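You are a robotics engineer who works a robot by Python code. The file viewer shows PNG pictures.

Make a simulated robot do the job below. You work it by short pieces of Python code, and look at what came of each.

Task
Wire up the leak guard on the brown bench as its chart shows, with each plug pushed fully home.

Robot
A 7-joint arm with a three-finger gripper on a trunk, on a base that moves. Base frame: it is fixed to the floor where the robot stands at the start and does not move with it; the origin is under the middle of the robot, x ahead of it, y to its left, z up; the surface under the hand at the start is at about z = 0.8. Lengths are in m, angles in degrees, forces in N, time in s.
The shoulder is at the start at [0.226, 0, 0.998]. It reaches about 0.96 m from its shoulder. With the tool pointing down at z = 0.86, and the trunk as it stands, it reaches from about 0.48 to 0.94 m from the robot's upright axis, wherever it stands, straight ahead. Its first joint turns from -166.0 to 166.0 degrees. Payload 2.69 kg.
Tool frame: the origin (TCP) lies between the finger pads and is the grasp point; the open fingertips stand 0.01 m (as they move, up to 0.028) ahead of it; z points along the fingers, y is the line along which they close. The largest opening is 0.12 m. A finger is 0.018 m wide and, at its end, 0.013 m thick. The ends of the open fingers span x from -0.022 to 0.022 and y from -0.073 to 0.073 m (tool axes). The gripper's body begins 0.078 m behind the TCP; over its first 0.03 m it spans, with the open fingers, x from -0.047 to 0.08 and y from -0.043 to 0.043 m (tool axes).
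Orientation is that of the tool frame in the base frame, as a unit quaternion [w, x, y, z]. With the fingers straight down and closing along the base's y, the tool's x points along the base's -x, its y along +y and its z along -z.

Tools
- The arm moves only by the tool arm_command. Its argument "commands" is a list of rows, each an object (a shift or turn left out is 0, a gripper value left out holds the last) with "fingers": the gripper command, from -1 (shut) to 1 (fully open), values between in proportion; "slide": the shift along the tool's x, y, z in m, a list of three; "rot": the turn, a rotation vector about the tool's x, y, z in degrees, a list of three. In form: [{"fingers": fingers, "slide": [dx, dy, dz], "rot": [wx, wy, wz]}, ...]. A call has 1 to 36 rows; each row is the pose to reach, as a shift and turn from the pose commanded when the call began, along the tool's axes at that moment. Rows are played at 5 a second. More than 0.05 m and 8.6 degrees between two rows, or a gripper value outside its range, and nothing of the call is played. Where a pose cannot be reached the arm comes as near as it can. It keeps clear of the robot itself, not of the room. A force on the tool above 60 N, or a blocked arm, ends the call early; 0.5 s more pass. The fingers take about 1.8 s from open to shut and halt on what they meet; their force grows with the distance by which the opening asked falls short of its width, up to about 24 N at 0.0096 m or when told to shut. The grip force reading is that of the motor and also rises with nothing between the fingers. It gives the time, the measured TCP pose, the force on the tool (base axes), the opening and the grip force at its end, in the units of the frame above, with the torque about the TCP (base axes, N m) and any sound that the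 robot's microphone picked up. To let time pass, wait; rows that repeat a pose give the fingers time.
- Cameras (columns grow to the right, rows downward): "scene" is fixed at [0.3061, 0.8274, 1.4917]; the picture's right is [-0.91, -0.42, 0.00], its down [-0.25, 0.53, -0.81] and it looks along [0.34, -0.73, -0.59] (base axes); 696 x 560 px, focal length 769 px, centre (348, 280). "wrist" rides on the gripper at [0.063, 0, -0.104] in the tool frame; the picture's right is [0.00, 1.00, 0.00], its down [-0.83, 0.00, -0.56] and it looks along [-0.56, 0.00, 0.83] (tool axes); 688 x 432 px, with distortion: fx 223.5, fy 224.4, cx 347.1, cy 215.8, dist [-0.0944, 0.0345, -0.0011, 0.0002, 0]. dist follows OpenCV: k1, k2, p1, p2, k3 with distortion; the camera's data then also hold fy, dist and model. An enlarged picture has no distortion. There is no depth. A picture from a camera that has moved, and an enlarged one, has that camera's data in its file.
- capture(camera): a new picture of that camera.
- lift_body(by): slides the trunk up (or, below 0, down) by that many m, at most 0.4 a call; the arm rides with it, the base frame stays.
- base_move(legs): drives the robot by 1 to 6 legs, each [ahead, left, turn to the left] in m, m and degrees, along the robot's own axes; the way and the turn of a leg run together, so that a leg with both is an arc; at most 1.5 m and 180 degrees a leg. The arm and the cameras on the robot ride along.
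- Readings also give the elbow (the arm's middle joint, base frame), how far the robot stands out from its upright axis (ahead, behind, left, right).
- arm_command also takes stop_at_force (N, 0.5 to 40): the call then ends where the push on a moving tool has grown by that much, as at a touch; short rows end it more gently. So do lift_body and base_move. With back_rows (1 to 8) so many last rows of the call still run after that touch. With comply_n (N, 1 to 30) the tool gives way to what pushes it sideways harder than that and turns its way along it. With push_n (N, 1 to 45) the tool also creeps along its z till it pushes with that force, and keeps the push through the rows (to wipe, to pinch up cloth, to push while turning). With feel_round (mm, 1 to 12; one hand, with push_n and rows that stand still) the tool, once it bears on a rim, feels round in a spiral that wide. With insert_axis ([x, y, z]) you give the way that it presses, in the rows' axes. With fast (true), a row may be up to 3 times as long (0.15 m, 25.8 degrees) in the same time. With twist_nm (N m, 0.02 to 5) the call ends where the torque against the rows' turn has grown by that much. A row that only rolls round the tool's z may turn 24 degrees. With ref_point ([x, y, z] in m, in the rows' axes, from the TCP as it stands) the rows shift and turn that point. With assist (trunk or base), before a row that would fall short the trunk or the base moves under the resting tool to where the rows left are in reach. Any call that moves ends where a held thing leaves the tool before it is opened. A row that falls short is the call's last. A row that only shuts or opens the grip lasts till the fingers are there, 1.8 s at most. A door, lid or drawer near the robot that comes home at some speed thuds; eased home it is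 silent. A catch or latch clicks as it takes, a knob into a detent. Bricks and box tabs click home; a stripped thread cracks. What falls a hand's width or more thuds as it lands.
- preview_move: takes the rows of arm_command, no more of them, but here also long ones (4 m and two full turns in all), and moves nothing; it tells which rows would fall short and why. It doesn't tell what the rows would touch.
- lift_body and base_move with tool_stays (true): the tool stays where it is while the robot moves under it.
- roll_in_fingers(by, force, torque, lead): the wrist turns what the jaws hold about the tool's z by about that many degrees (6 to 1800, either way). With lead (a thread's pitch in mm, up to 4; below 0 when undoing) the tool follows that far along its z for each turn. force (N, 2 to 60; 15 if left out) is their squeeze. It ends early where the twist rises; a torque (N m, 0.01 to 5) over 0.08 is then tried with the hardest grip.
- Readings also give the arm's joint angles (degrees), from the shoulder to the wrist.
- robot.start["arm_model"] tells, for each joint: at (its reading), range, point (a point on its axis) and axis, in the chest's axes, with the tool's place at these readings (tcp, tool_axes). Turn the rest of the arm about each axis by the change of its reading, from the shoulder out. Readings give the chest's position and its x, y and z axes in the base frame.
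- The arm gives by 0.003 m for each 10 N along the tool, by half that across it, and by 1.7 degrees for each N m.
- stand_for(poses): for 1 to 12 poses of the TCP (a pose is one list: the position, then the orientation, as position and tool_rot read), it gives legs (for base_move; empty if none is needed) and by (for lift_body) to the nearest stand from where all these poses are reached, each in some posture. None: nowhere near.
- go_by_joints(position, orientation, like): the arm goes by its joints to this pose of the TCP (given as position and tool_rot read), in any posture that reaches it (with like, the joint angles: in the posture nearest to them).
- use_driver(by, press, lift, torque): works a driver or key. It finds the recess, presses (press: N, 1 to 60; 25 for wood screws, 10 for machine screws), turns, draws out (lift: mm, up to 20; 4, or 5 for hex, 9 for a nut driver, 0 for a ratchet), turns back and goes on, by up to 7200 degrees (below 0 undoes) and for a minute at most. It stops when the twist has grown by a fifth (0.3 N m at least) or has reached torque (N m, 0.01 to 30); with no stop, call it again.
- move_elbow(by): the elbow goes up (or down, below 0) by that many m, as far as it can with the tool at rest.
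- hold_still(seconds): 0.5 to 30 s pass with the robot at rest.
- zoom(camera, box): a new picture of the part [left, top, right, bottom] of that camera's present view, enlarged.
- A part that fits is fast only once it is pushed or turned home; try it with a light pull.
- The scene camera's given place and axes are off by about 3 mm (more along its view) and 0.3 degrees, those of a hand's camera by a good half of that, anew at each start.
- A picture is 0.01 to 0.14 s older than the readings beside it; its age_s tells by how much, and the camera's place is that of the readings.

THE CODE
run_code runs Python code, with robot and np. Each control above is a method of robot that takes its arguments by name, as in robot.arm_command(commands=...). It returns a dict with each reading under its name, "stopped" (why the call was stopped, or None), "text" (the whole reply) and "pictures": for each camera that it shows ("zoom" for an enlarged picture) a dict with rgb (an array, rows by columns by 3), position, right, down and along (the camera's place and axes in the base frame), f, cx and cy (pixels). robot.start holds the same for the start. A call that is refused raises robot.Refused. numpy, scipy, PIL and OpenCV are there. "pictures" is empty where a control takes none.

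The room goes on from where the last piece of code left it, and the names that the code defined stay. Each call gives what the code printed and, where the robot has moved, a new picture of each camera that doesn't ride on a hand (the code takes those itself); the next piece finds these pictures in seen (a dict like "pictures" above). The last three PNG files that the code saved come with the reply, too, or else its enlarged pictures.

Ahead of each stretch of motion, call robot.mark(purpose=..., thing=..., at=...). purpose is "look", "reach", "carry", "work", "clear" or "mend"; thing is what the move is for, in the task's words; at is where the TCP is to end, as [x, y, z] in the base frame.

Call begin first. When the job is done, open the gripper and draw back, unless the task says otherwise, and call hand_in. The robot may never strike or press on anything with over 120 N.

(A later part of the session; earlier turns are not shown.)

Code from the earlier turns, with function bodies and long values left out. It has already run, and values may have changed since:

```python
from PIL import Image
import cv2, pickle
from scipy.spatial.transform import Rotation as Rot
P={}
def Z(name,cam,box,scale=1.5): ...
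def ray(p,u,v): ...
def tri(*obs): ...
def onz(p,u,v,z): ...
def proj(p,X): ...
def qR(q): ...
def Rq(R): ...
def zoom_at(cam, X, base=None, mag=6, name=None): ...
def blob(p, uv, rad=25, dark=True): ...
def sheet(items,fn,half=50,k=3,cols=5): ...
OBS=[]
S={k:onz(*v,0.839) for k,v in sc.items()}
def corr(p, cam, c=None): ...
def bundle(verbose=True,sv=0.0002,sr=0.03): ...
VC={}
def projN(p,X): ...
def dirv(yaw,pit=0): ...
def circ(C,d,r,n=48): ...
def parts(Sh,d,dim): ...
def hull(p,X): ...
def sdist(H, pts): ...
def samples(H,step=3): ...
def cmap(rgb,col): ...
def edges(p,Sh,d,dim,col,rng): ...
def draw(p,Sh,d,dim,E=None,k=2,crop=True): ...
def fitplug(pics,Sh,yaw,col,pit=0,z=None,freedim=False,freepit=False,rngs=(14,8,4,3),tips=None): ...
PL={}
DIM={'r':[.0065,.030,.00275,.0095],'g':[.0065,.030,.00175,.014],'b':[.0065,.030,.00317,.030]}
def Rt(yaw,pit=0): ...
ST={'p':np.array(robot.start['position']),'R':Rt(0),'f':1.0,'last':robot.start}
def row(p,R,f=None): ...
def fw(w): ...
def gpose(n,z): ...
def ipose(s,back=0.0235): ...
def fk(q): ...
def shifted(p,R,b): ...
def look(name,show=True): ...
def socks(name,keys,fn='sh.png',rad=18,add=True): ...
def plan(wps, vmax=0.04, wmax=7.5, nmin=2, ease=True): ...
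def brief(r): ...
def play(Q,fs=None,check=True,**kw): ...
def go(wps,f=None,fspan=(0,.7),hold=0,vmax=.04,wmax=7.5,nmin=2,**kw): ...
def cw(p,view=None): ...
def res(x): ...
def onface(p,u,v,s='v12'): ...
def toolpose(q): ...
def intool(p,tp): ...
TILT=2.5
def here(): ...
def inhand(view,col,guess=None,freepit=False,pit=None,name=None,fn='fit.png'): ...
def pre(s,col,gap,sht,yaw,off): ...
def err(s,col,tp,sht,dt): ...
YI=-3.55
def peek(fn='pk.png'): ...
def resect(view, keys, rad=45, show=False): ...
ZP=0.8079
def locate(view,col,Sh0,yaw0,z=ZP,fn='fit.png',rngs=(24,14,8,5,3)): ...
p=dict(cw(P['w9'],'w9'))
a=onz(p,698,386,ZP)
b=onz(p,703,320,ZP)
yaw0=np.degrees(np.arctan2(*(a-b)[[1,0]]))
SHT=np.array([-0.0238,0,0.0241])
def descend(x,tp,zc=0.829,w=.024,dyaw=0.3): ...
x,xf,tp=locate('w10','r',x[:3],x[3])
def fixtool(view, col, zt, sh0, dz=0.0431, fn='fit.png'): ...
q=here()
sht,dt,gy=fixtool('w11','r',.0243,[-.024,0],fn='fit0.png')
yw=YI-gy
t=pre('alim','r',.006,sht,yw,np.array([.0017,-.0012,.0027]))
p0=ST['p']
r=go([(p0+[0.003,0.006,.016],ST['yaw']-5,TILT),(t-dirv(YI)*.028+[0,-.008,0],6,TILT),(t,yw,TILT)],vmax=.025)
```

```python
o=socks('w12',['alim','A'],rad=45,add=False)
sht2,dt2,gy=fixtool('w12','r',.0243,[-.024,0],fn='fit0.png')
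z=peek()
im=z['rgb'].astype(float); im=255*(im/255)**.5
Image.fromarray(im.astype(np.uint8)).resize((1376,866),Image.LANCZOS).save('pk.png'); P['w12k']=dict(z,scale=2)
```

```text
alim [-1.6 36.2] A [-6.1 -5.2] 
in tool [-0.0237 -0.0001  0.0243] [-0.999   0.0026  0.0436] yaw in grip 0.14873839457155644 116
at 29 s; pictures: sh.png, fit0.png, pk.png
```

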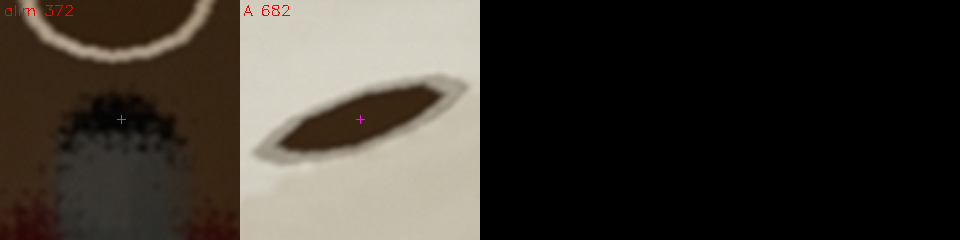

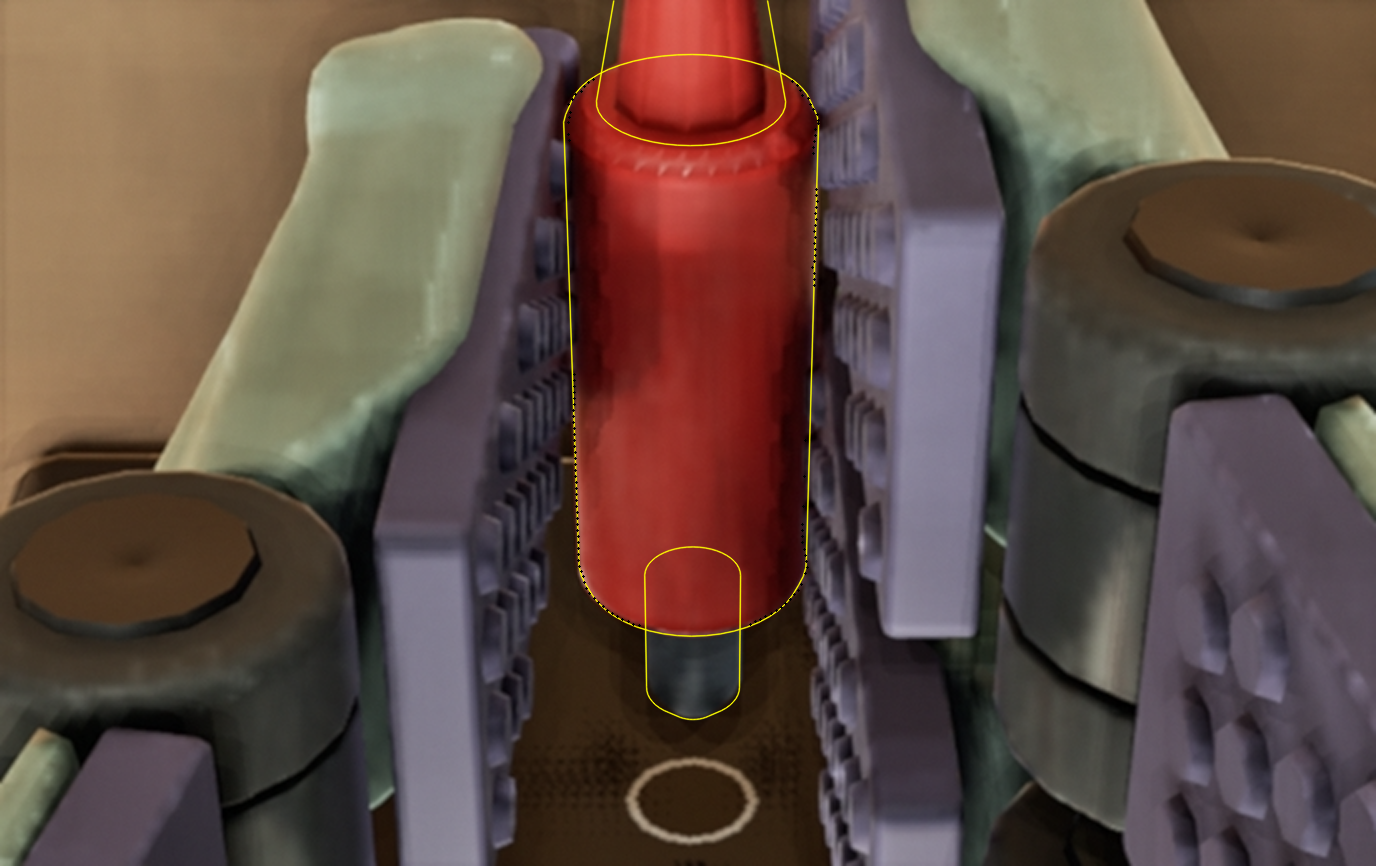

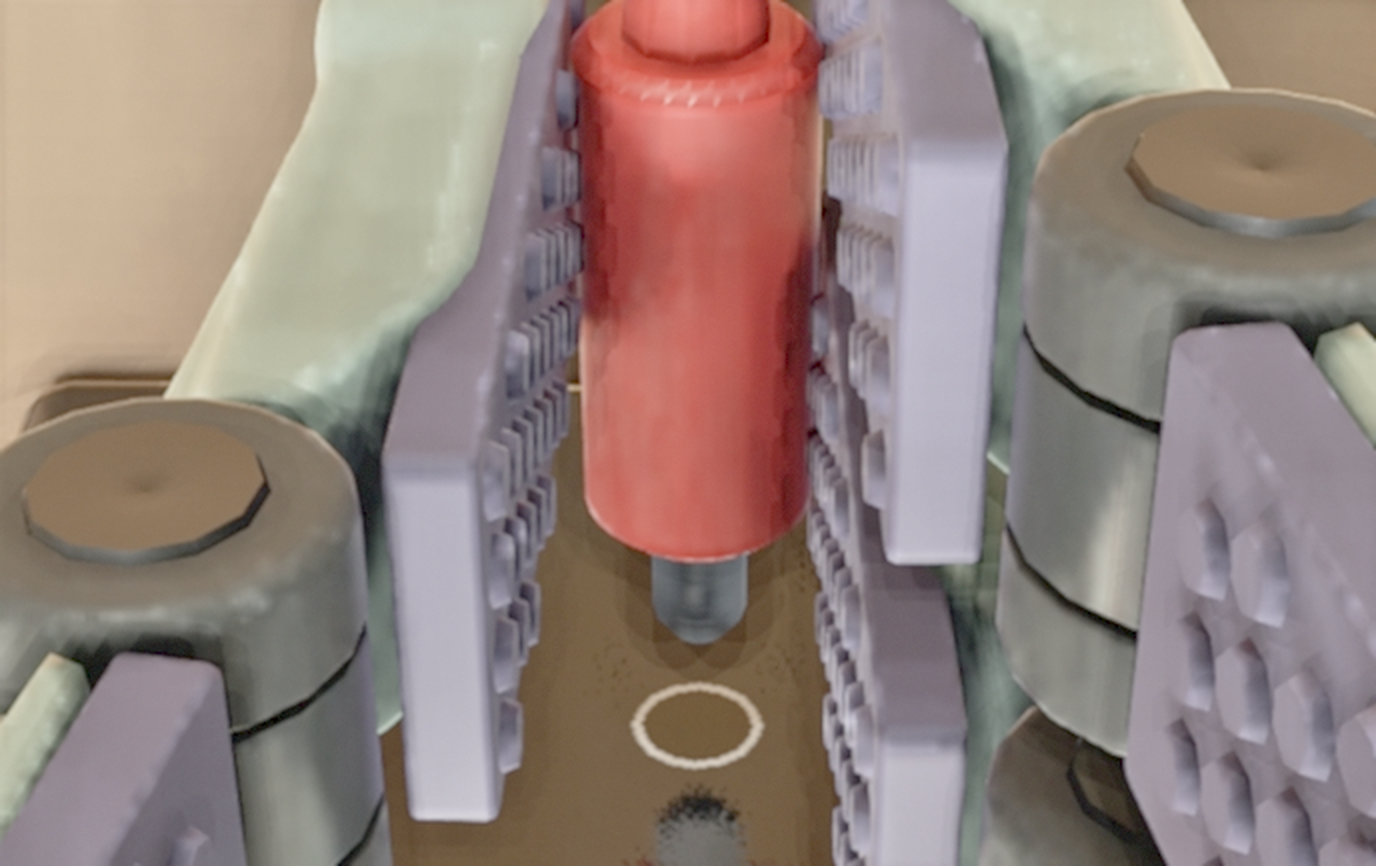

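```python
def ring(p,uv,rad=45):
    g=p['rgb'].astype(float).mean(2); u,v=int(uv[0]),int(uv[1]); l,t=u-rad,max(v-int(rad*.7),0)
    c=g[t:v+int(rad*.7),l:u+rad]; m=c>(np.percentile(c,97)+np.median(c))/2
    ys,xs=np.nonzero(m); el=cv2.fitEllipse(np.c_[xs,ys].astype(np.float32))
    return np.array([el[0][0]+l+.5,el[0][1]+t+.5]),el[1]
zk=dict(P['w12k'],scale=1); uv,ax=ring(zk,(349,363),40); print(uv,ax)
OBS.append(('alim','w12',zk,uv)); OBS.append(o[1])
bundle(1,sv=0.0007,sr=0.04); print(VC['w12']*1000)
tp=toolpose(cw(P['w12'],'w12')); print(tp[0]-ST['p'])
e=err('alim','r',tp,sht2,dt2)
```

```text
[348.675  362.8509] (38.868648529052734, 59.3582763671875)
cost 10.2 n 31
scene [-0.0577  0.0257 -0.2204] [ 0.2391 -0.0848 -0.2141]
wrist [ 1.2285 -0.1918  0.1267] [ 0.0085 -0.0355 -0.1278] sd [0.5501 0.9612 1.1972] [0.0783 0.0539 0.0826]
A [0.7666 0.2496 0.8425] [0.58 0.58 1.52]
B [0.7636 0.1996 0.8426] [0.59 0.59 1.52]
C [0.7605 0.1497 0.8426] [0.62 0.61 1.52]
alim [0.78   0.4692 0.8425] [0.68 0.66 1.52]
detV [0.7575 0.0998 0.8425] [0.65 0.64 1.52]
sonde [ 0.7388 -0.2045  0.8425] [1.01 0.97 1.52]
v12 [0.7696 0.2995 0.8425] [0.58 0.59 1.52]
vanne [ 0.7483 -0.0499  0.8425] [0.82 0.78 1.52]
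[ 0.154   0.2952  0.1019 -0.045   0.0332 -0.2148]
[ 0.0008 -0.0011  0.0016]
socket - tip (along,left,up) mm [ 6.5127 -0.0876  1.2845] plug yaw -3.293479266708531 pitch -0.07586354539091285
at 29 s; pictures: none, as the robot has not moved
```

```python
Ri=Rot.from_euler('z',YI,degrees=True).as_matrix()
robot.mark(purpose='work',thing='push the red plug into the ALIMENTATION socket',at=list(map(float,ST['p']+Ri@[.0165,0,.0012])))
p0=ST['p']+Ri@[0,-.0001,.0012]; yw=ST['yaw']-.2
Q=np.array([np.r_[p0+Ri@[a,0,0],yw,TILT] for a in(.002,.004,.006,.0078,.0094,.011)])
r=play(Q,stop_at_force=7)
def peekg(fn='pk.png',g=.6):
    z=robot.zoom(camera='wrist',box=[286,176,401,248])['pictures']['zoom']; z['scale']=1
    Image.fromarray((255*(z['rgb']/255)**g).astype(np.uint8)).resize((1376,866),Image.LANCZOS).save(fn); return z
z=peekg()
```

```text
t 30.6 pos [0.7475, 0.4716, 0.8639] F [-3.3, -0.2, -2.5] T [0.03, 0.17, 0.03] w 0.0128 gf 24.0 q [-72.7, 96.7, 80.4, 106.0, 82.0, 95.4, 149.5] stopped None
   ["joints allow a turn about the tool's z of: [20.0, -280.0]"]
   cmd [0.7495 0.4723 0.8641] -3.822476267069961 read-cmd mm [-2.0332 -0.6773 -0.2207]
at 31 s; pictures: scene, pk.png
```

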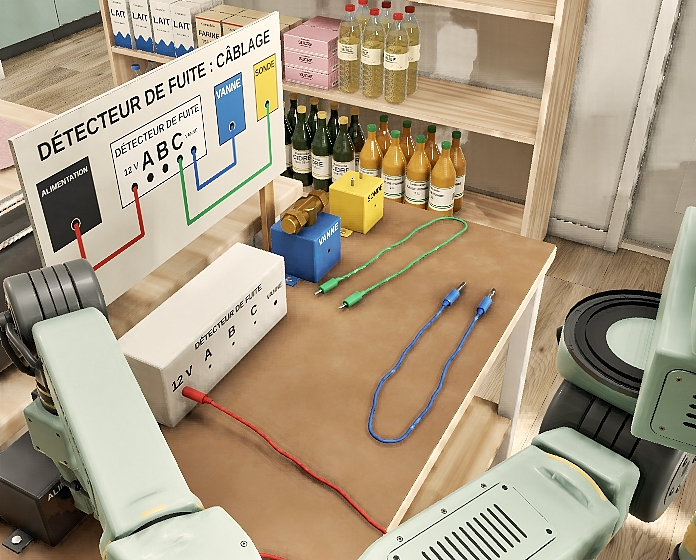

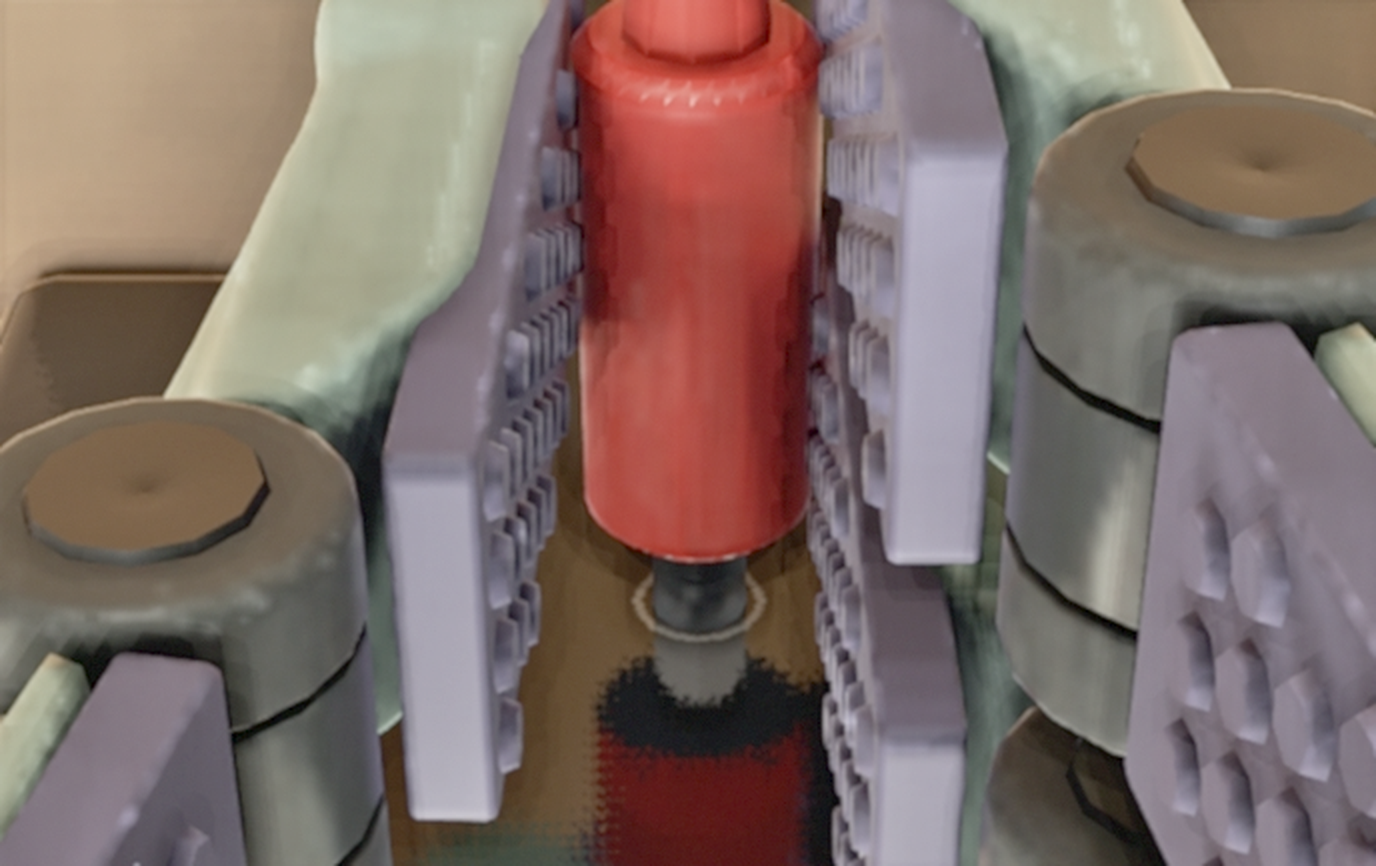

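```python
p0=p0+[0,0,-.0003]
Q=np.array([np.r_[p0+Ri@[a,0,0],yw,TILT+b] for a,b in((.013,0),(.015,0),(.017,.1),(.019,.2),(.0205,.3),(.022,.4),(.0232,.5),(.0242,.5),(.0242,.5),(.0242,.5))])
r=play(Q,stop_at_force=20)
z=peekg(); look('w13',show=False)
tp=resect('w13',['A']); e=err('alim','r',tp,sht2,dt2)
```

```text
t 32.8 pos [0.7556, 0.4718, 0.8629] F [-19.1, 1.4, -2.3] T [0.01, 0.38, 0.05] w 0.0128 gf 24.1 q [-71.1, 96.8, 80.9, 103.8, 81.9, 95.9, 150.3] stopped None
   ['mean force: [-20.12, 0.23, -1.55]', "joints allow a turn about the tool's z of: [20.0, -310.0]", 'heard: snap']
   cmd [0.7627 0.4715 0.8638] -3.822476267069961 read-cmd mm [-7.1079  0.3401 -0.9207]
resect w13 [ 0.13  0.81  0.19 -0.07  0.05 -0.1 ] [0.  0.1]
socket - tip (along,left,up) mm [-10.4379   0.7503   1.2016] plug yaw -3.813083618022395 pitch -0.8967475562466475
at 33 s; pictures: scene, pk.png
```

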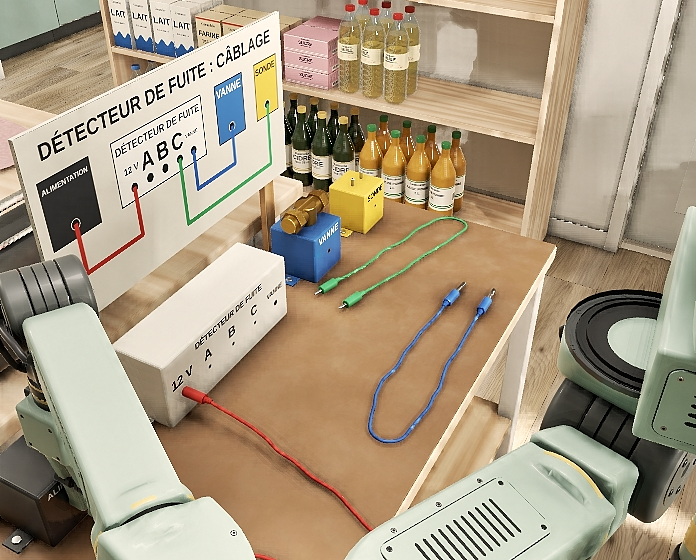

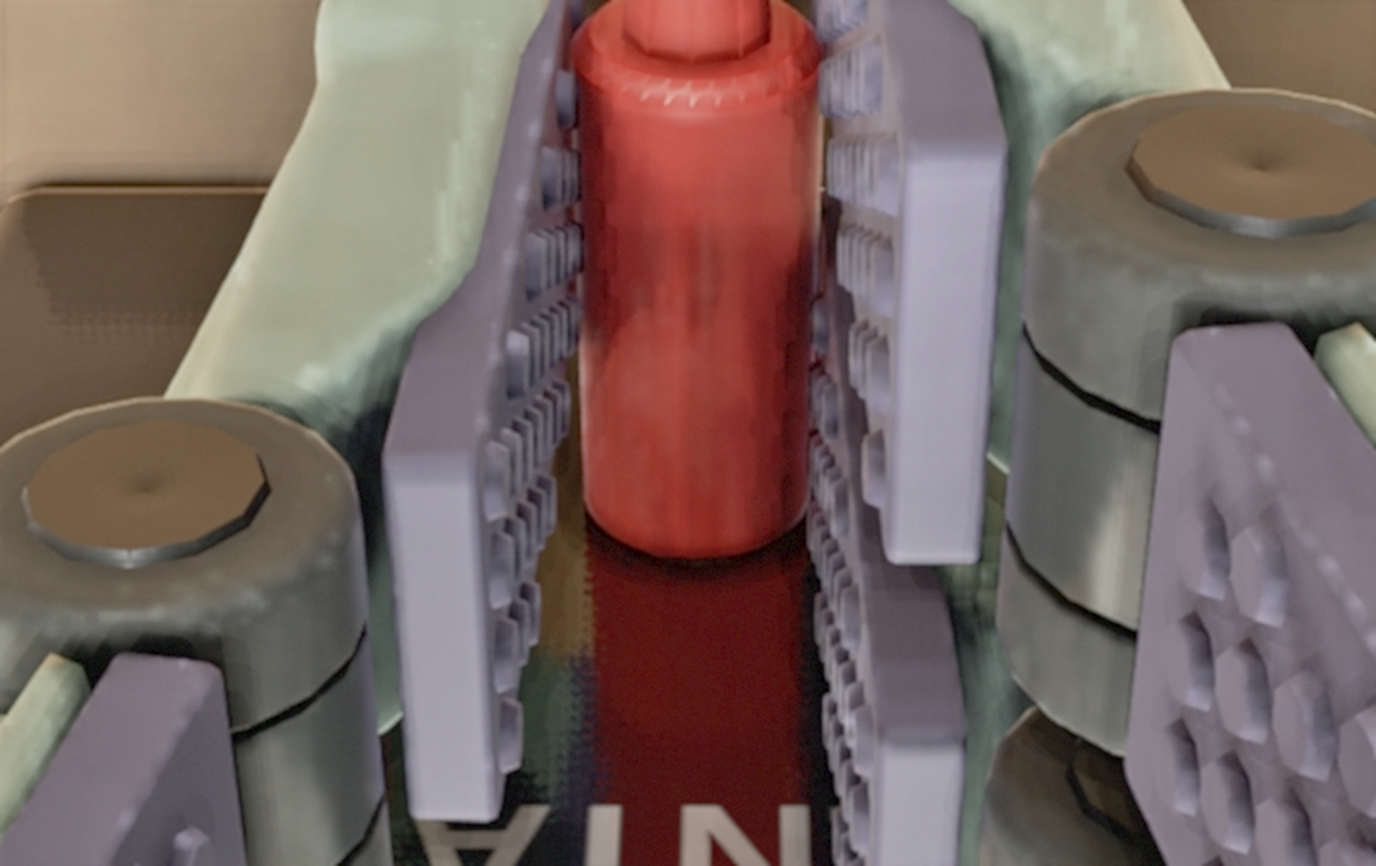

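```python
robot.mark(purpose='work',thing='light pull on the red plug in the ALIMENTATION socket',at=list(map(float,p0+Ri@[.016,0,0])))
Q=np.array([np.r_[p0+Ri@[a,0,0],yw,TILT+b] for a,b in((.020,.2),(.0172,0),(.0160,-.1),(.0160,-.1),(.0160,-.1))])
r=play(Q)
z=peekg(); look('w14',show=False)
tp=resect('w14',['A']); e=err('alim','r',tp,sht2,dt2)
pn=p0+Ri@[.0172,0,0]
def topview(pics,fn=None,z=.8035,res=1500):
    xs=np.arange(.90,.40,-1/res); ys=np.arange(.60,-.36,-1/res)
    X=np.stack([np.repeat(xs[:,None],len(ys),1),np.repeat(ys[None],len(xs),0),np.full((len(xs),len(ys)),z)],-1)
    p=dict(pics);p['scale']=1
    d=X-p['position']; zz=d@p['along']; x=d@p['right']/zz; y=d@p['down']/zz
    if 'dist' in p:
        k1,k2,p1,p2,k3=p['dist']; r2=x*x+y*y; f=1+k1*r2+k2*r2*r2; x,y=x*f+2*p1*x*y+p2*(r2+2*x*x), y*f+p1*(r2+2*y*y)+2*p2*x*y
    im=cv2.remap(p['rgb'],(p['cx']+p['f']*x-.5).astype(np.float32),(p['cy']+p.get('fy',p['f'])*y-.5).astype(np.float32),cv2.INTER_CUBIC)
    for v in np.arange(.4,.91,.1): 
        i=int((.9-v)*res); cv2.line(im,(0,i),(im.shape[1],i),(255,255,255),1); cv2.putText(im,'%.1f'%v,(2,i-2),0,.5,(0,0,0),1)
    for v in np.arange(-.3,.61,.1): 
        j=int((.6-v)*res); cv2.line(im,(j,0),(j,im.shape[0]),(255,255,255),1); cv2.putText(im,'%.1f'%v,(j+2,14),0,.5,(0,0,0),1)
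    if fn: Image.fromarray(im).save(fn)
    return im
topview(cw(P['w1'],'w1'),'top1.png'); P['s14']=robot.capture(camera='scene')['pictures']['scene']; topview(corr(P['s14'],'scene'),'top2.png');
```

```text
t 33.9 pos [0.7553, 0.4718, 0.8626] F [-0.5, -0.4, -1.6] T [0.01, 0.07, 0.02] w 0.0128 gf 24.0 q [-71.7, 96.8, 80.7, 104.6, 82.2, 95.3, 149.9] stopped None
   ['mean force: [0.14, 0.23, -2.64]', "joints allow a turn about the tool's z of: [20.0, -290.0]"]
   cmd [0.7545 0.472  0.8638] -3.822476267069961 read-cmd mm [ 0.7764 -0.1677 -1.2207]
resect w14 [ 0.12 -0.62  0.18  0.06  0.04  0.08] [ 0.  -0.1]
socket - tip (along,left,up) mm [-10.3825   0.3908   0.5894] plug yaw -3.7137456266021953 pitch -0.24516166364159991
at 34 s; pictures: scene, pk.png, top1.png, top2.png
```

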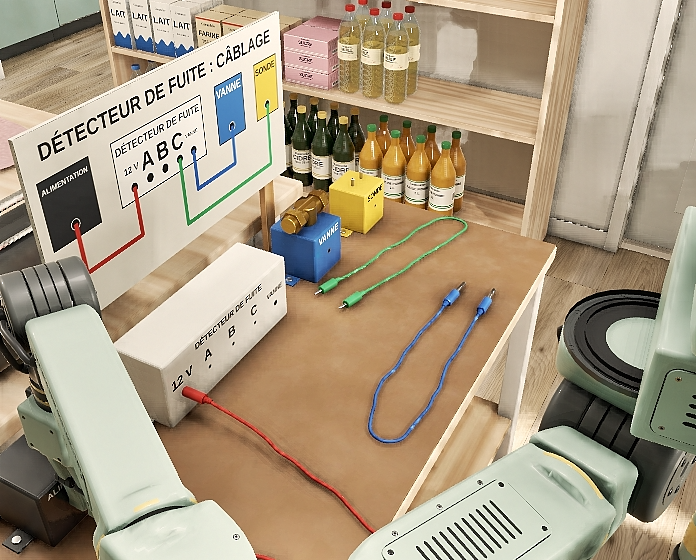

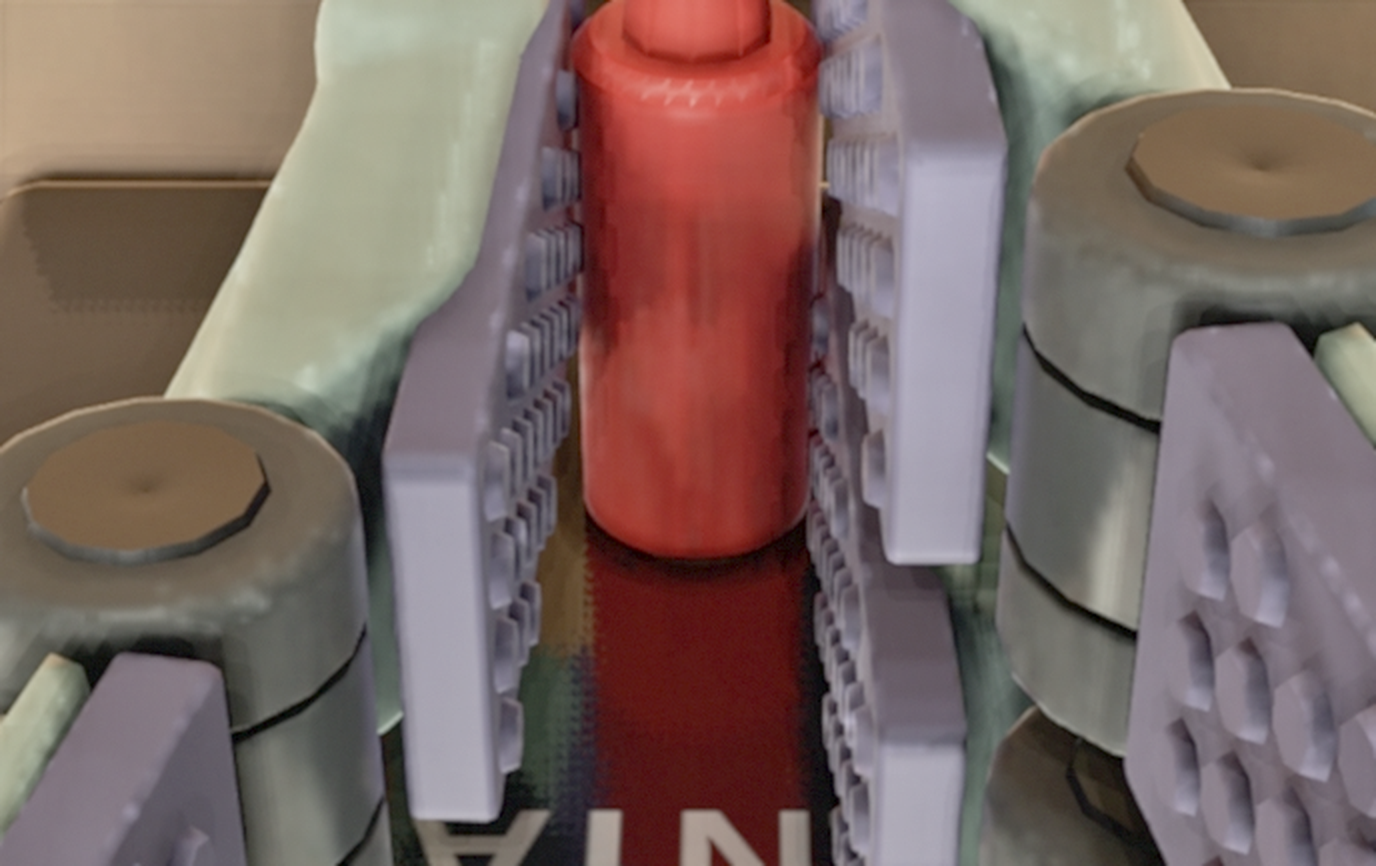

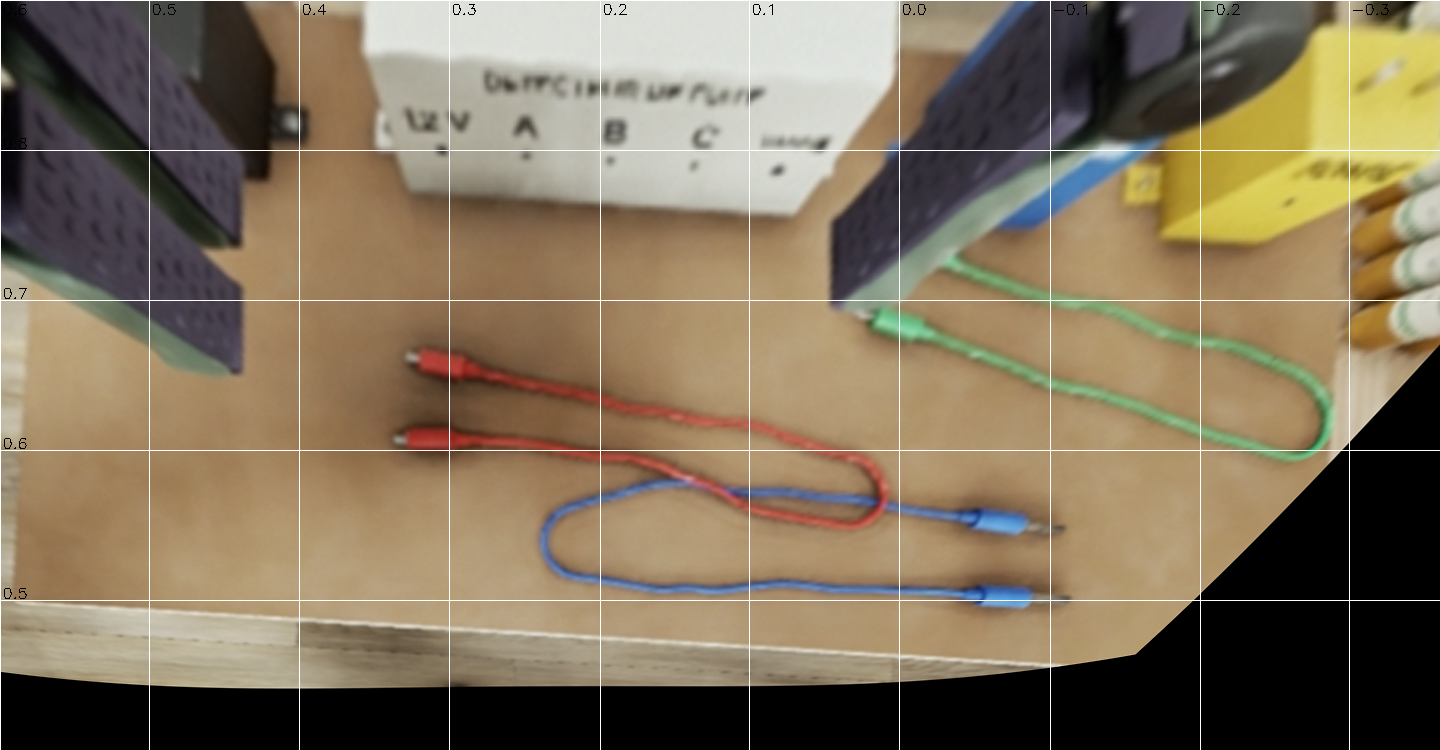

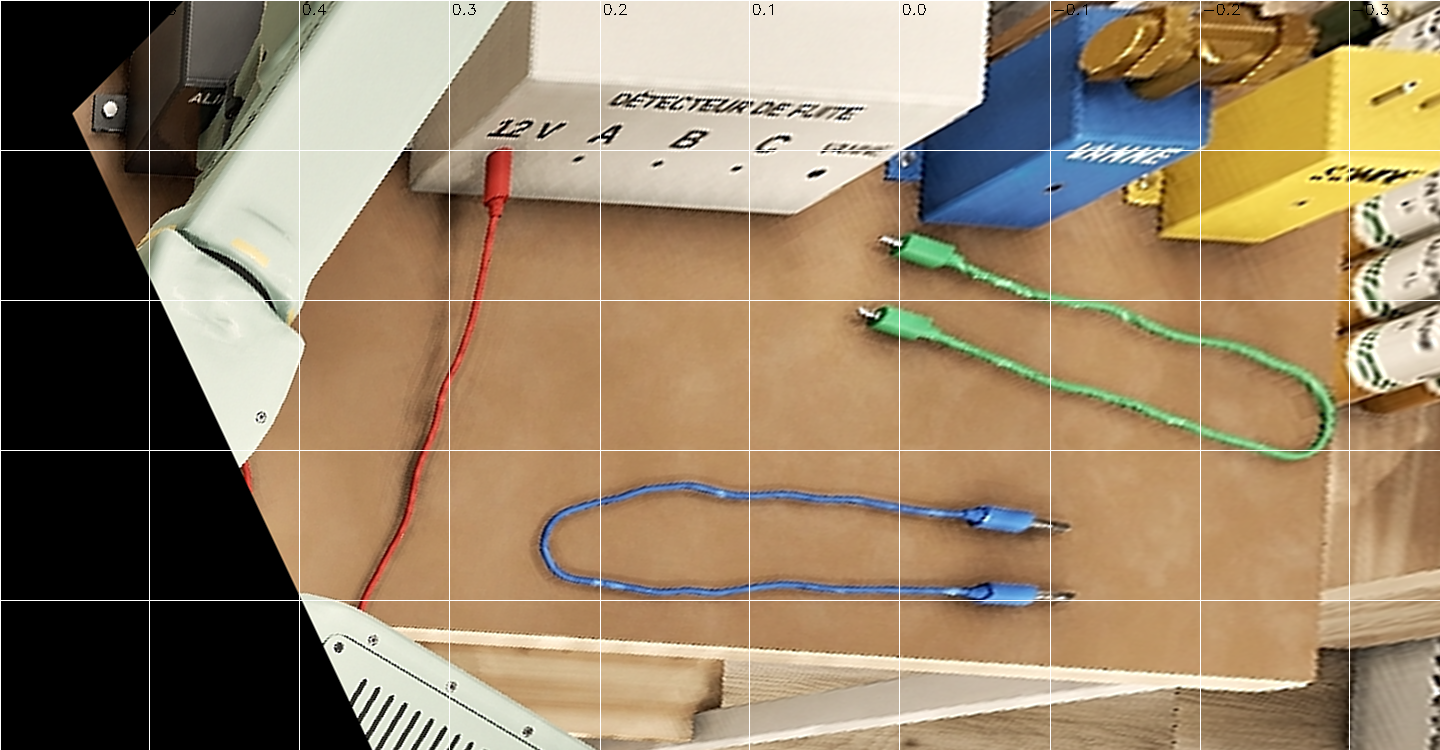

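```python
def tv(pts): return np.array([[.9-v/1500,.6-u/1500] for u,v in pts])
CAB={'r':tv([(420,360),(465,368),(520,383),(580,394),(620,407),(680,415),(715,422),(750,424),(800,440),(835,452),(860,456),(880,475),(885,498),(872,520),(850,526),(800,519),(750,507),(700,483),(650,462),(600,456),(540,444),(480,440),(453,440),(408,440)]),
'g':tv([(893,247),(936,260),(960,265),(1000,283),(1050,298),(1100,306),(1130,318),(1170,338),(1220,345),(1260,356),(1300,373),(1322,395),(1330,420),(1318,448),(1292,457),(1250,446),(1200,428),(1150,408),(1100,392),(1060,385),(1000,360),(940,338),(914,332),(871,318)]),
'b':tv([(1018,524),(973,517),(920,510),(860,501),(800,495),(720,493),(680,486),(640,490),(600,501),(560,513),(546,535),(548,562),(570,578),(620,585),(670,591),(720,591),(780,584),(840,589),(920,593),(977,596),(1022,598)])}
def resample(C,N=42):
    s=np.r_[0,np.cumsum(np.linalg.norm(np.diff(C,axis=0),axis=1))]; t=np.linspace(0,s[-1],N+1)
    return np.c_[np.interp(t,s,C[:,0]),np.interp(t,s,C[:,1])]
from scipy.optimize import minimize
BOX=[(.757,.07,.33),(.748,-.09,-.01),(.738,-.24,-.17)]
class Lead:
    def __init__(s,C,mu,mp):
        s.X=resample(C); d=np.diff(s.X,axis=0); s.l=np.linalg.norm(d,axis=1); s.k0=np.diff(np.unwrap(np.arctan2(d[:,1],d[:,0]))); s.mu=mu;s.mp=mp; s.fix={}
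    def step(s):
        N=len(s.l); X0=s.X.copy(); w=np.full(N+1,s.mu*s.l.mean()); w[:3]=w[-3:]=s.mu*s.mp/3
        for e in s.fix:
            if e==0: w[:8]=0
            else: w[-8:]=0
        kb=np.ones(N-1)/s.l.mean(); kb[:2]*=20; kb[-2:]*=20
        d=np.diff(X0,axis=0); th0=np.unwrap(np.arctan2(d[:,1],d[:,0])); x=np.r_[X0[0],th0]
        for it in range(14):
            th=x[2:]; seg=np.c_[np.cos(th),np.sin(th)]*s.l[:,None]; X=x[:2]+np.vstack([[0,0],np.cumsum(seg,0)])
            J=np.zeros((N+1,2,N+2)); J[:,0,0]=1;J[:,1,1]=1; T=np.tril(np.ones((N+1,N)),-1)
            J[:,0,2:]=T*-seg[:,1]; J[:,1,2:]=T*seg[:,0]
            A=[];b=[]
            D=np.zeros((N-1,N+2)); D[np.arange(N-1),np.arange(N-1)+3]=1;D[np.arange(N-1),np.arange(N-1)+2]=-1
            A.append(D*np.sqrt(kb)[:,None]); b.append(-(np.diff(th)-s.k0)*np.sqrt(kb))
            ww=np.sqrt(w/np.maximum(np.linalg.norm(X-X0,axis=1),.002 if it==0 else 1e-4))
            A.append((J*ww[:,None,None]).reshape(-1,N+2)); b.append((-(X-X0)*ww[:,None]).ravel())
            for e,(p,h) in s.fix.items():
                A.append(J[e]*1e4); b.append((p-X[e])*1e4); a=np.zeros((1,N+2)); a[0,2 if e==0 else -1]=1e3
                tgt=np.radians(h)+(np.pi if e==0 else 0); A.append(a); b.append([((tgt-th[e]+np.pi)%(2*np.pi)-np.pi)*1e3])
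            for bx,y0,y1 in BOX:
                for i in np.nonzero((X[:,0]>bx-.005)&(X[:,0]<bx+.02)&(X[:,1]>y0)&(X[:,1]<y1)&(w>0))[0]: A.append(J[i,0][None]*1e3); b.append([(bx-.005-X[i,0])*1e3])
            x=x+np.linalg.lstsq(np.vstack(A),np.concatenate(b),rcond=None)[0]
        th=x[2:]; s.X=x[:2]+np.vstack([[0,0],np.cumsum(np.c_[np.cos(th),np.sin(th)]*s.l[:,None],0)])
    def pose(s,e):
        d=s.X[0]-s.X[2] if e==0 else s.X[-1]-s.X[-3]; return s.X[e].copy(),np.degrees(np.arctan2(d[1],d[0]))
    def move(s,e,p,h,n=25):
        p0,h0=s.pose(e)
        for t in np.arange(1,n+1)/n: s.fix[e]=(p0+(np.array(p)-p0)*t,h0+(h-h0)*t); s.step()
        return s
    def plug(s,e,k): s.move(e,S[k][:2]-[.016,0],YI); return s.move(e,S[k][:2],YI,4)
def canvas():
    im=np.full((750,1440,3),235,np.uint8)
    for bx,y0,y1 in BOX: cv2.rectangle(im,(int((.6-y1)*1500),int((.9-bx)*1500)),(int((.6-y0)*1500),100),(150,150,150),-1)
    cv2.line(im,(15,602),(1312,685),(0,0,0),1); cv2.line(im,(1312,685),(1350,0),(0,0,0),1); return im
def line(im,X,c,t=3):
    u=np.c_[(.6-X[:,1])*1500,(.9-X[:,0])*1500].astype(np.int32); cv2.polylines(im,[u],False,c,t,cv2.LINE_AA)
    if t>2: cv2.line(im,tuple(map(int,u[0])),tuple(map(int,u[2])),c,16); cv2.line(im,tuple(map(int,u[-1])),tuple(map(int,u[-3])),c,16)
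s_=corr(P['s0'],'scene')
ob1=np.array([onz(s_,u,v,.8035)[:2] for u,v in [(270,412),(300,407),(320,388),(335,368),(350,350),(353,338),(368,333),(388,336),(402,352),(405,372),(398,392),(375,412),(355,430),(335,440),(305,460),(283,476)]])
ims=[]
for mu,mp in [(150,.3),(500,.3),(1500,.3),(500,.9)]:
    L=Lead(CAB['r'],mu,mp).plug(0,'v12'); im=canvas(); line(im,L.X,(255,120,120)); print(mu,mp,L.pose(-1)); line(im,ob1,(0,0,0),1)
    L.plug(-1,'alim'); line(im,L.X,(200,0,0)); ims.append(im[::2,::2])
Image.fromarray(np.vstack([np.hstack(ims[:2]),np.hstack(ims[2:])])).save('sim.png')
```

```text
150 0.3 (array([0.6196, 0.4017]), np.float64(82.96855660737396))
500 0.3 (array([0.6123, 0.3427]), np.float64(79.41258547235157))
1500 0.3 (array([0.6064, 0.3288]), np.float64(91.09604957173637))
500 0.9 (array([0.6069, 0.329 ]), np.float64(89.85562779431146))
at 34 s; pictures: sim.png
```

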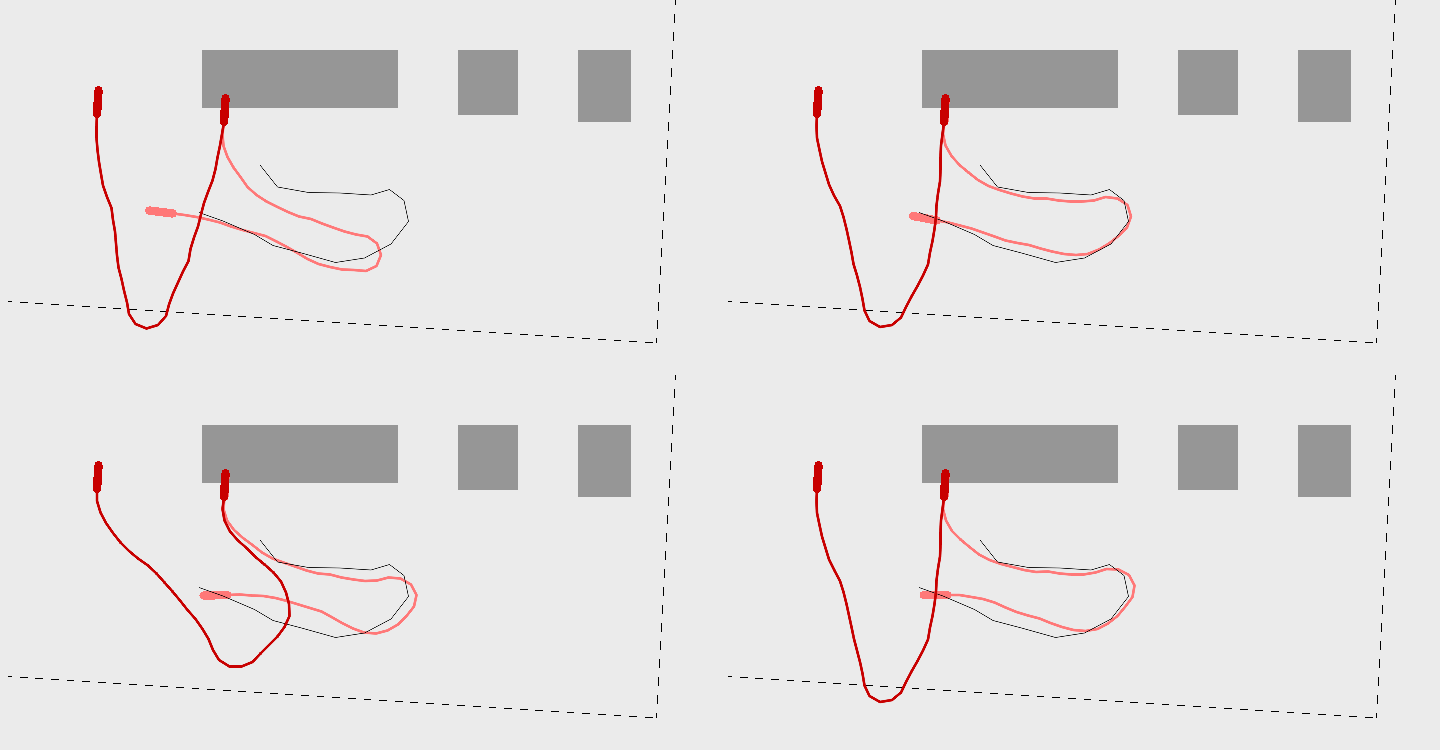

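```python
import copy
def scen(col,steps,mu=480,mp=.35):
    L=Lead(CAB[col],mu,mp); im=canvas(); line(im,resample(CAB['b' if col=='g' else 'g']),(150,150,255) if col=='g' else (150,220,150)); line(im,L.X,(190,190,190))
    for i,st in enumerate(steps):
        if isinstance(st[1],str): L.plug(*st)
        else: L.move(*st); continue
        line(im,L.X,[(255,160,0),(0,120,0)][len(L.fix)-1]); print(col,st,L.pose(0),L.pose(-1))
    cv2.putText(im,str(steps),(10,40),0,1,(0,0,0),2); return im[::2,::2]
ims=[scen('g',[(0,'sonde'),(-1,'C')]),scen('g',[(-1,'C'),(0,'sonde')]),scen('g',[(-1,'sonde'),(0,'C')]),scen('g',[(0,'C'),(-1,'sonde')]),scen('b',[(0,'detV'),(-1,'vanne')]),scen('b',[(0,'vanne'),(-1,'detV')])]
Image.fromarray(np.vstack([np.hstack(ims[i:i+2]) for i in(0,2,4)])).save('sim.png')
```

```text
g (0, 'sonde') (array([ 0.7388, -0.2045]), np.float64(-3.2205492499544244)) (array([ 0.6842, -0.0094]), np.float64(51.470604244004356))
g (-1, 'C') (array([ 0.7388, -0.2045]), np.float64(-3.5777698421183253)) (array([0.7605, 0.1497]), np.float64(-2.900104918407304))
g (-1, 'C') (array([0.7509, 0.0076]), np.float64(62.78388266509338)) (array([0.7605, 0.1497]), np.float64(-2.8589598452991307))
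g (0, 'sonde') (array([ 0.7388, -0.2045]), np.float64(-3.7403360870834117)) (array([0.7605, 0.1497]), np.float64(-3.0256169464206977))
g (-1, 'sonde') (array([0.7347, 0.0017]), np.float64(72.31975616263725)) (array([ 0.7388, -0.2045]), np.float64(-3.655792283723739))
g (0, 'C') (array([0.7605, 0.1497]), np.float64(-2.6189795285176443)) (array([ 0.7388, -0.2045]), np.float64(-3.9215546413214177))
g (0, 'C') (array([0.7605, 0.1497]), np.float64(-2.539419875141287)) (array([0.6974, 0.0235]), np.float64(3.16953259288941))
g (-1, 'sonde') (array([0.7605, 0.1497]), np.float64(-2.720554508778166)) (array([ 0.7388, -0.2045]), np.float64(-4.030900293090623))
b (0, 'detV') (array([0.7575, 0.0998]), np.float64(-3.6997209403763005)) (array([ 0.5014, -0.0801]), np.float64(-93.27854587298731))
b (-1, 'vanne') (array([0.7575, 0.0998]), np.float64(-3.6282722219336034)) (array([ 0.7483, -0.0499]), np.float64(-3.827098832484857))
b (0, 'vanne') (array([ 0.7483, -0.0499]), np.float64(-4.008254118593229)) (array([ 0.5024, -0.0829]), np.float64(-88.40461311299343))
b (-1, 'detV') (array([ 0.7483, -0.0499]), np.float64(-4.069170605756627)) (array([0.7575, 0.0998]), np.float64(-3.281462041498022))
at 34 s; pictures: sim.png
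```

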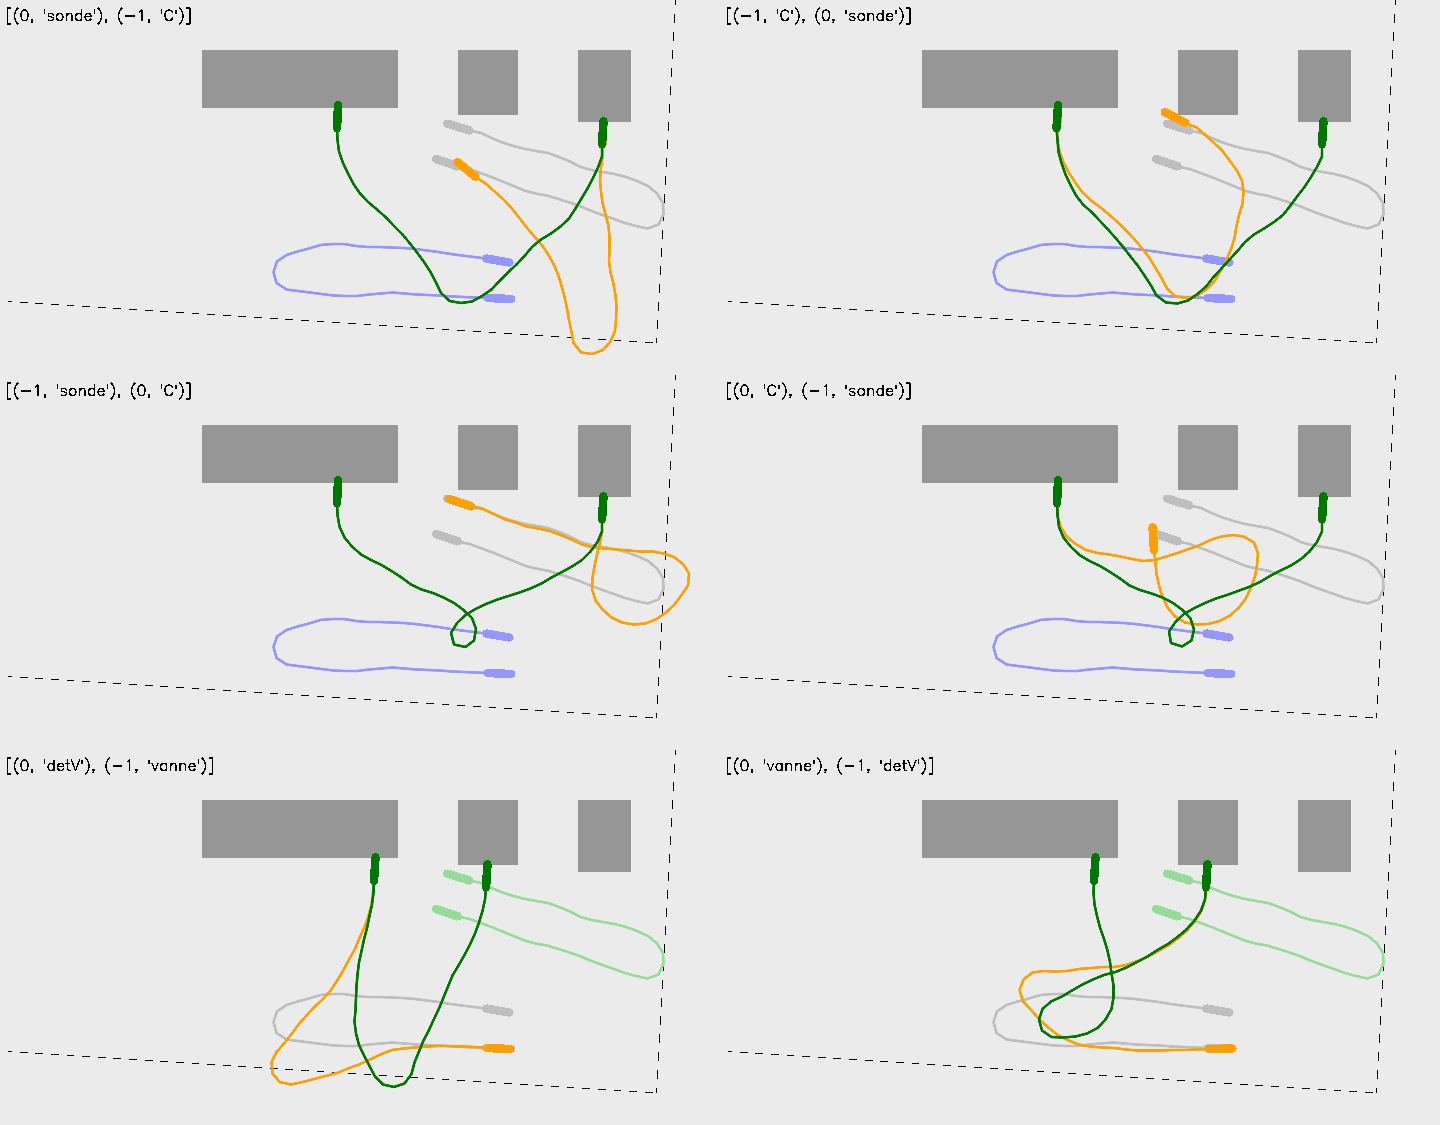

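```python
ims=[]
for mu in(350,700):
    B=Lead(CAB['b'],mu,.5).plug(0,'detV'); L=Lead(CAB['g'],mu,.35); im=canvas(); line(im,B.X,(0,0,255))
    for t in (.33,.66,1):
        a=np.array([.687,.019]);L.move(-1,a+(np.array([.718,-.2035])-a)*t,72-75.5*t,8); line(im,L.X,(255,160,0),1)
    L.plug(-1,'sonde'); line(im,L.X,(255,160,0)); print(L.pose(0),B.pose(-1))
    for p,h in [((.715,.03),80),((.715,.07),60),((.72,.11),35),((.73,.15),5),((.7605,.15),-3.5)]:
        L.move(0,p,h,8); line(im,L.X,(0,150,0),1)
    line(im,L.X,(0,150,0)); ims.append(im)
Image.fromarray(np.vstack(ims)).resize((1080,1125)).save('sim.png')
for n,a,b in [('b1','a4','b0'),('b2','a4','b0'),('g1','a3','b1'),('g2','a3','b1')]:
    x,Es=fitplug([corr(P[a],'scene'),cw(P[b],'w0')],PL[n][:3],PL[n][3],n[0],z=ZP); PL[n]=x; print(n,x[:4])
def gp(n,z): 
    x=PL[n]; p=x[:3]-Rt(x[3],TILT)@SHT; p[2]=z; return p,x[3]+.3
for n in('b1','b2'):
    p,y=gp(n,.829)
    print(robot.preview_move(commands=[row(pn+[-.05,0,.05],Rt(-4,TILT)),row([.6,.15,.92],Rt(-45,TILT)),row(p+[0,0,.04],Rt(y,TILT)),row(p,Rt(y,TILT)),row(p,Rt(y-3,TILT)),row(p,Rt(y-6,TILT))])['text'])
```

```text
(array([ 0.7224, -0.0288]), np.float64(70.76733532757127)) (array([ 0.502 , -0.0805]), np.float64(-91.41522274628274))
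(array([0.7348, 0.0021]), np.float64(72.66848618886404)) (array([ 0.5012, -0.0805]), np.float64(-93.48980472040871))
b1 [  0.5506  -0.0748   0.8079 -98.0801]
b2 [  0.5022  -0.0782   0.8079 -93.1921]
g1 [ 0.7351  0.0051  0.8079 72.6524]
g2 [ 0.6872  0.0203  0.8079 72.6529]
every row is in reach
every row is in reach
at 34 s; pictures: scene, sim.png
```

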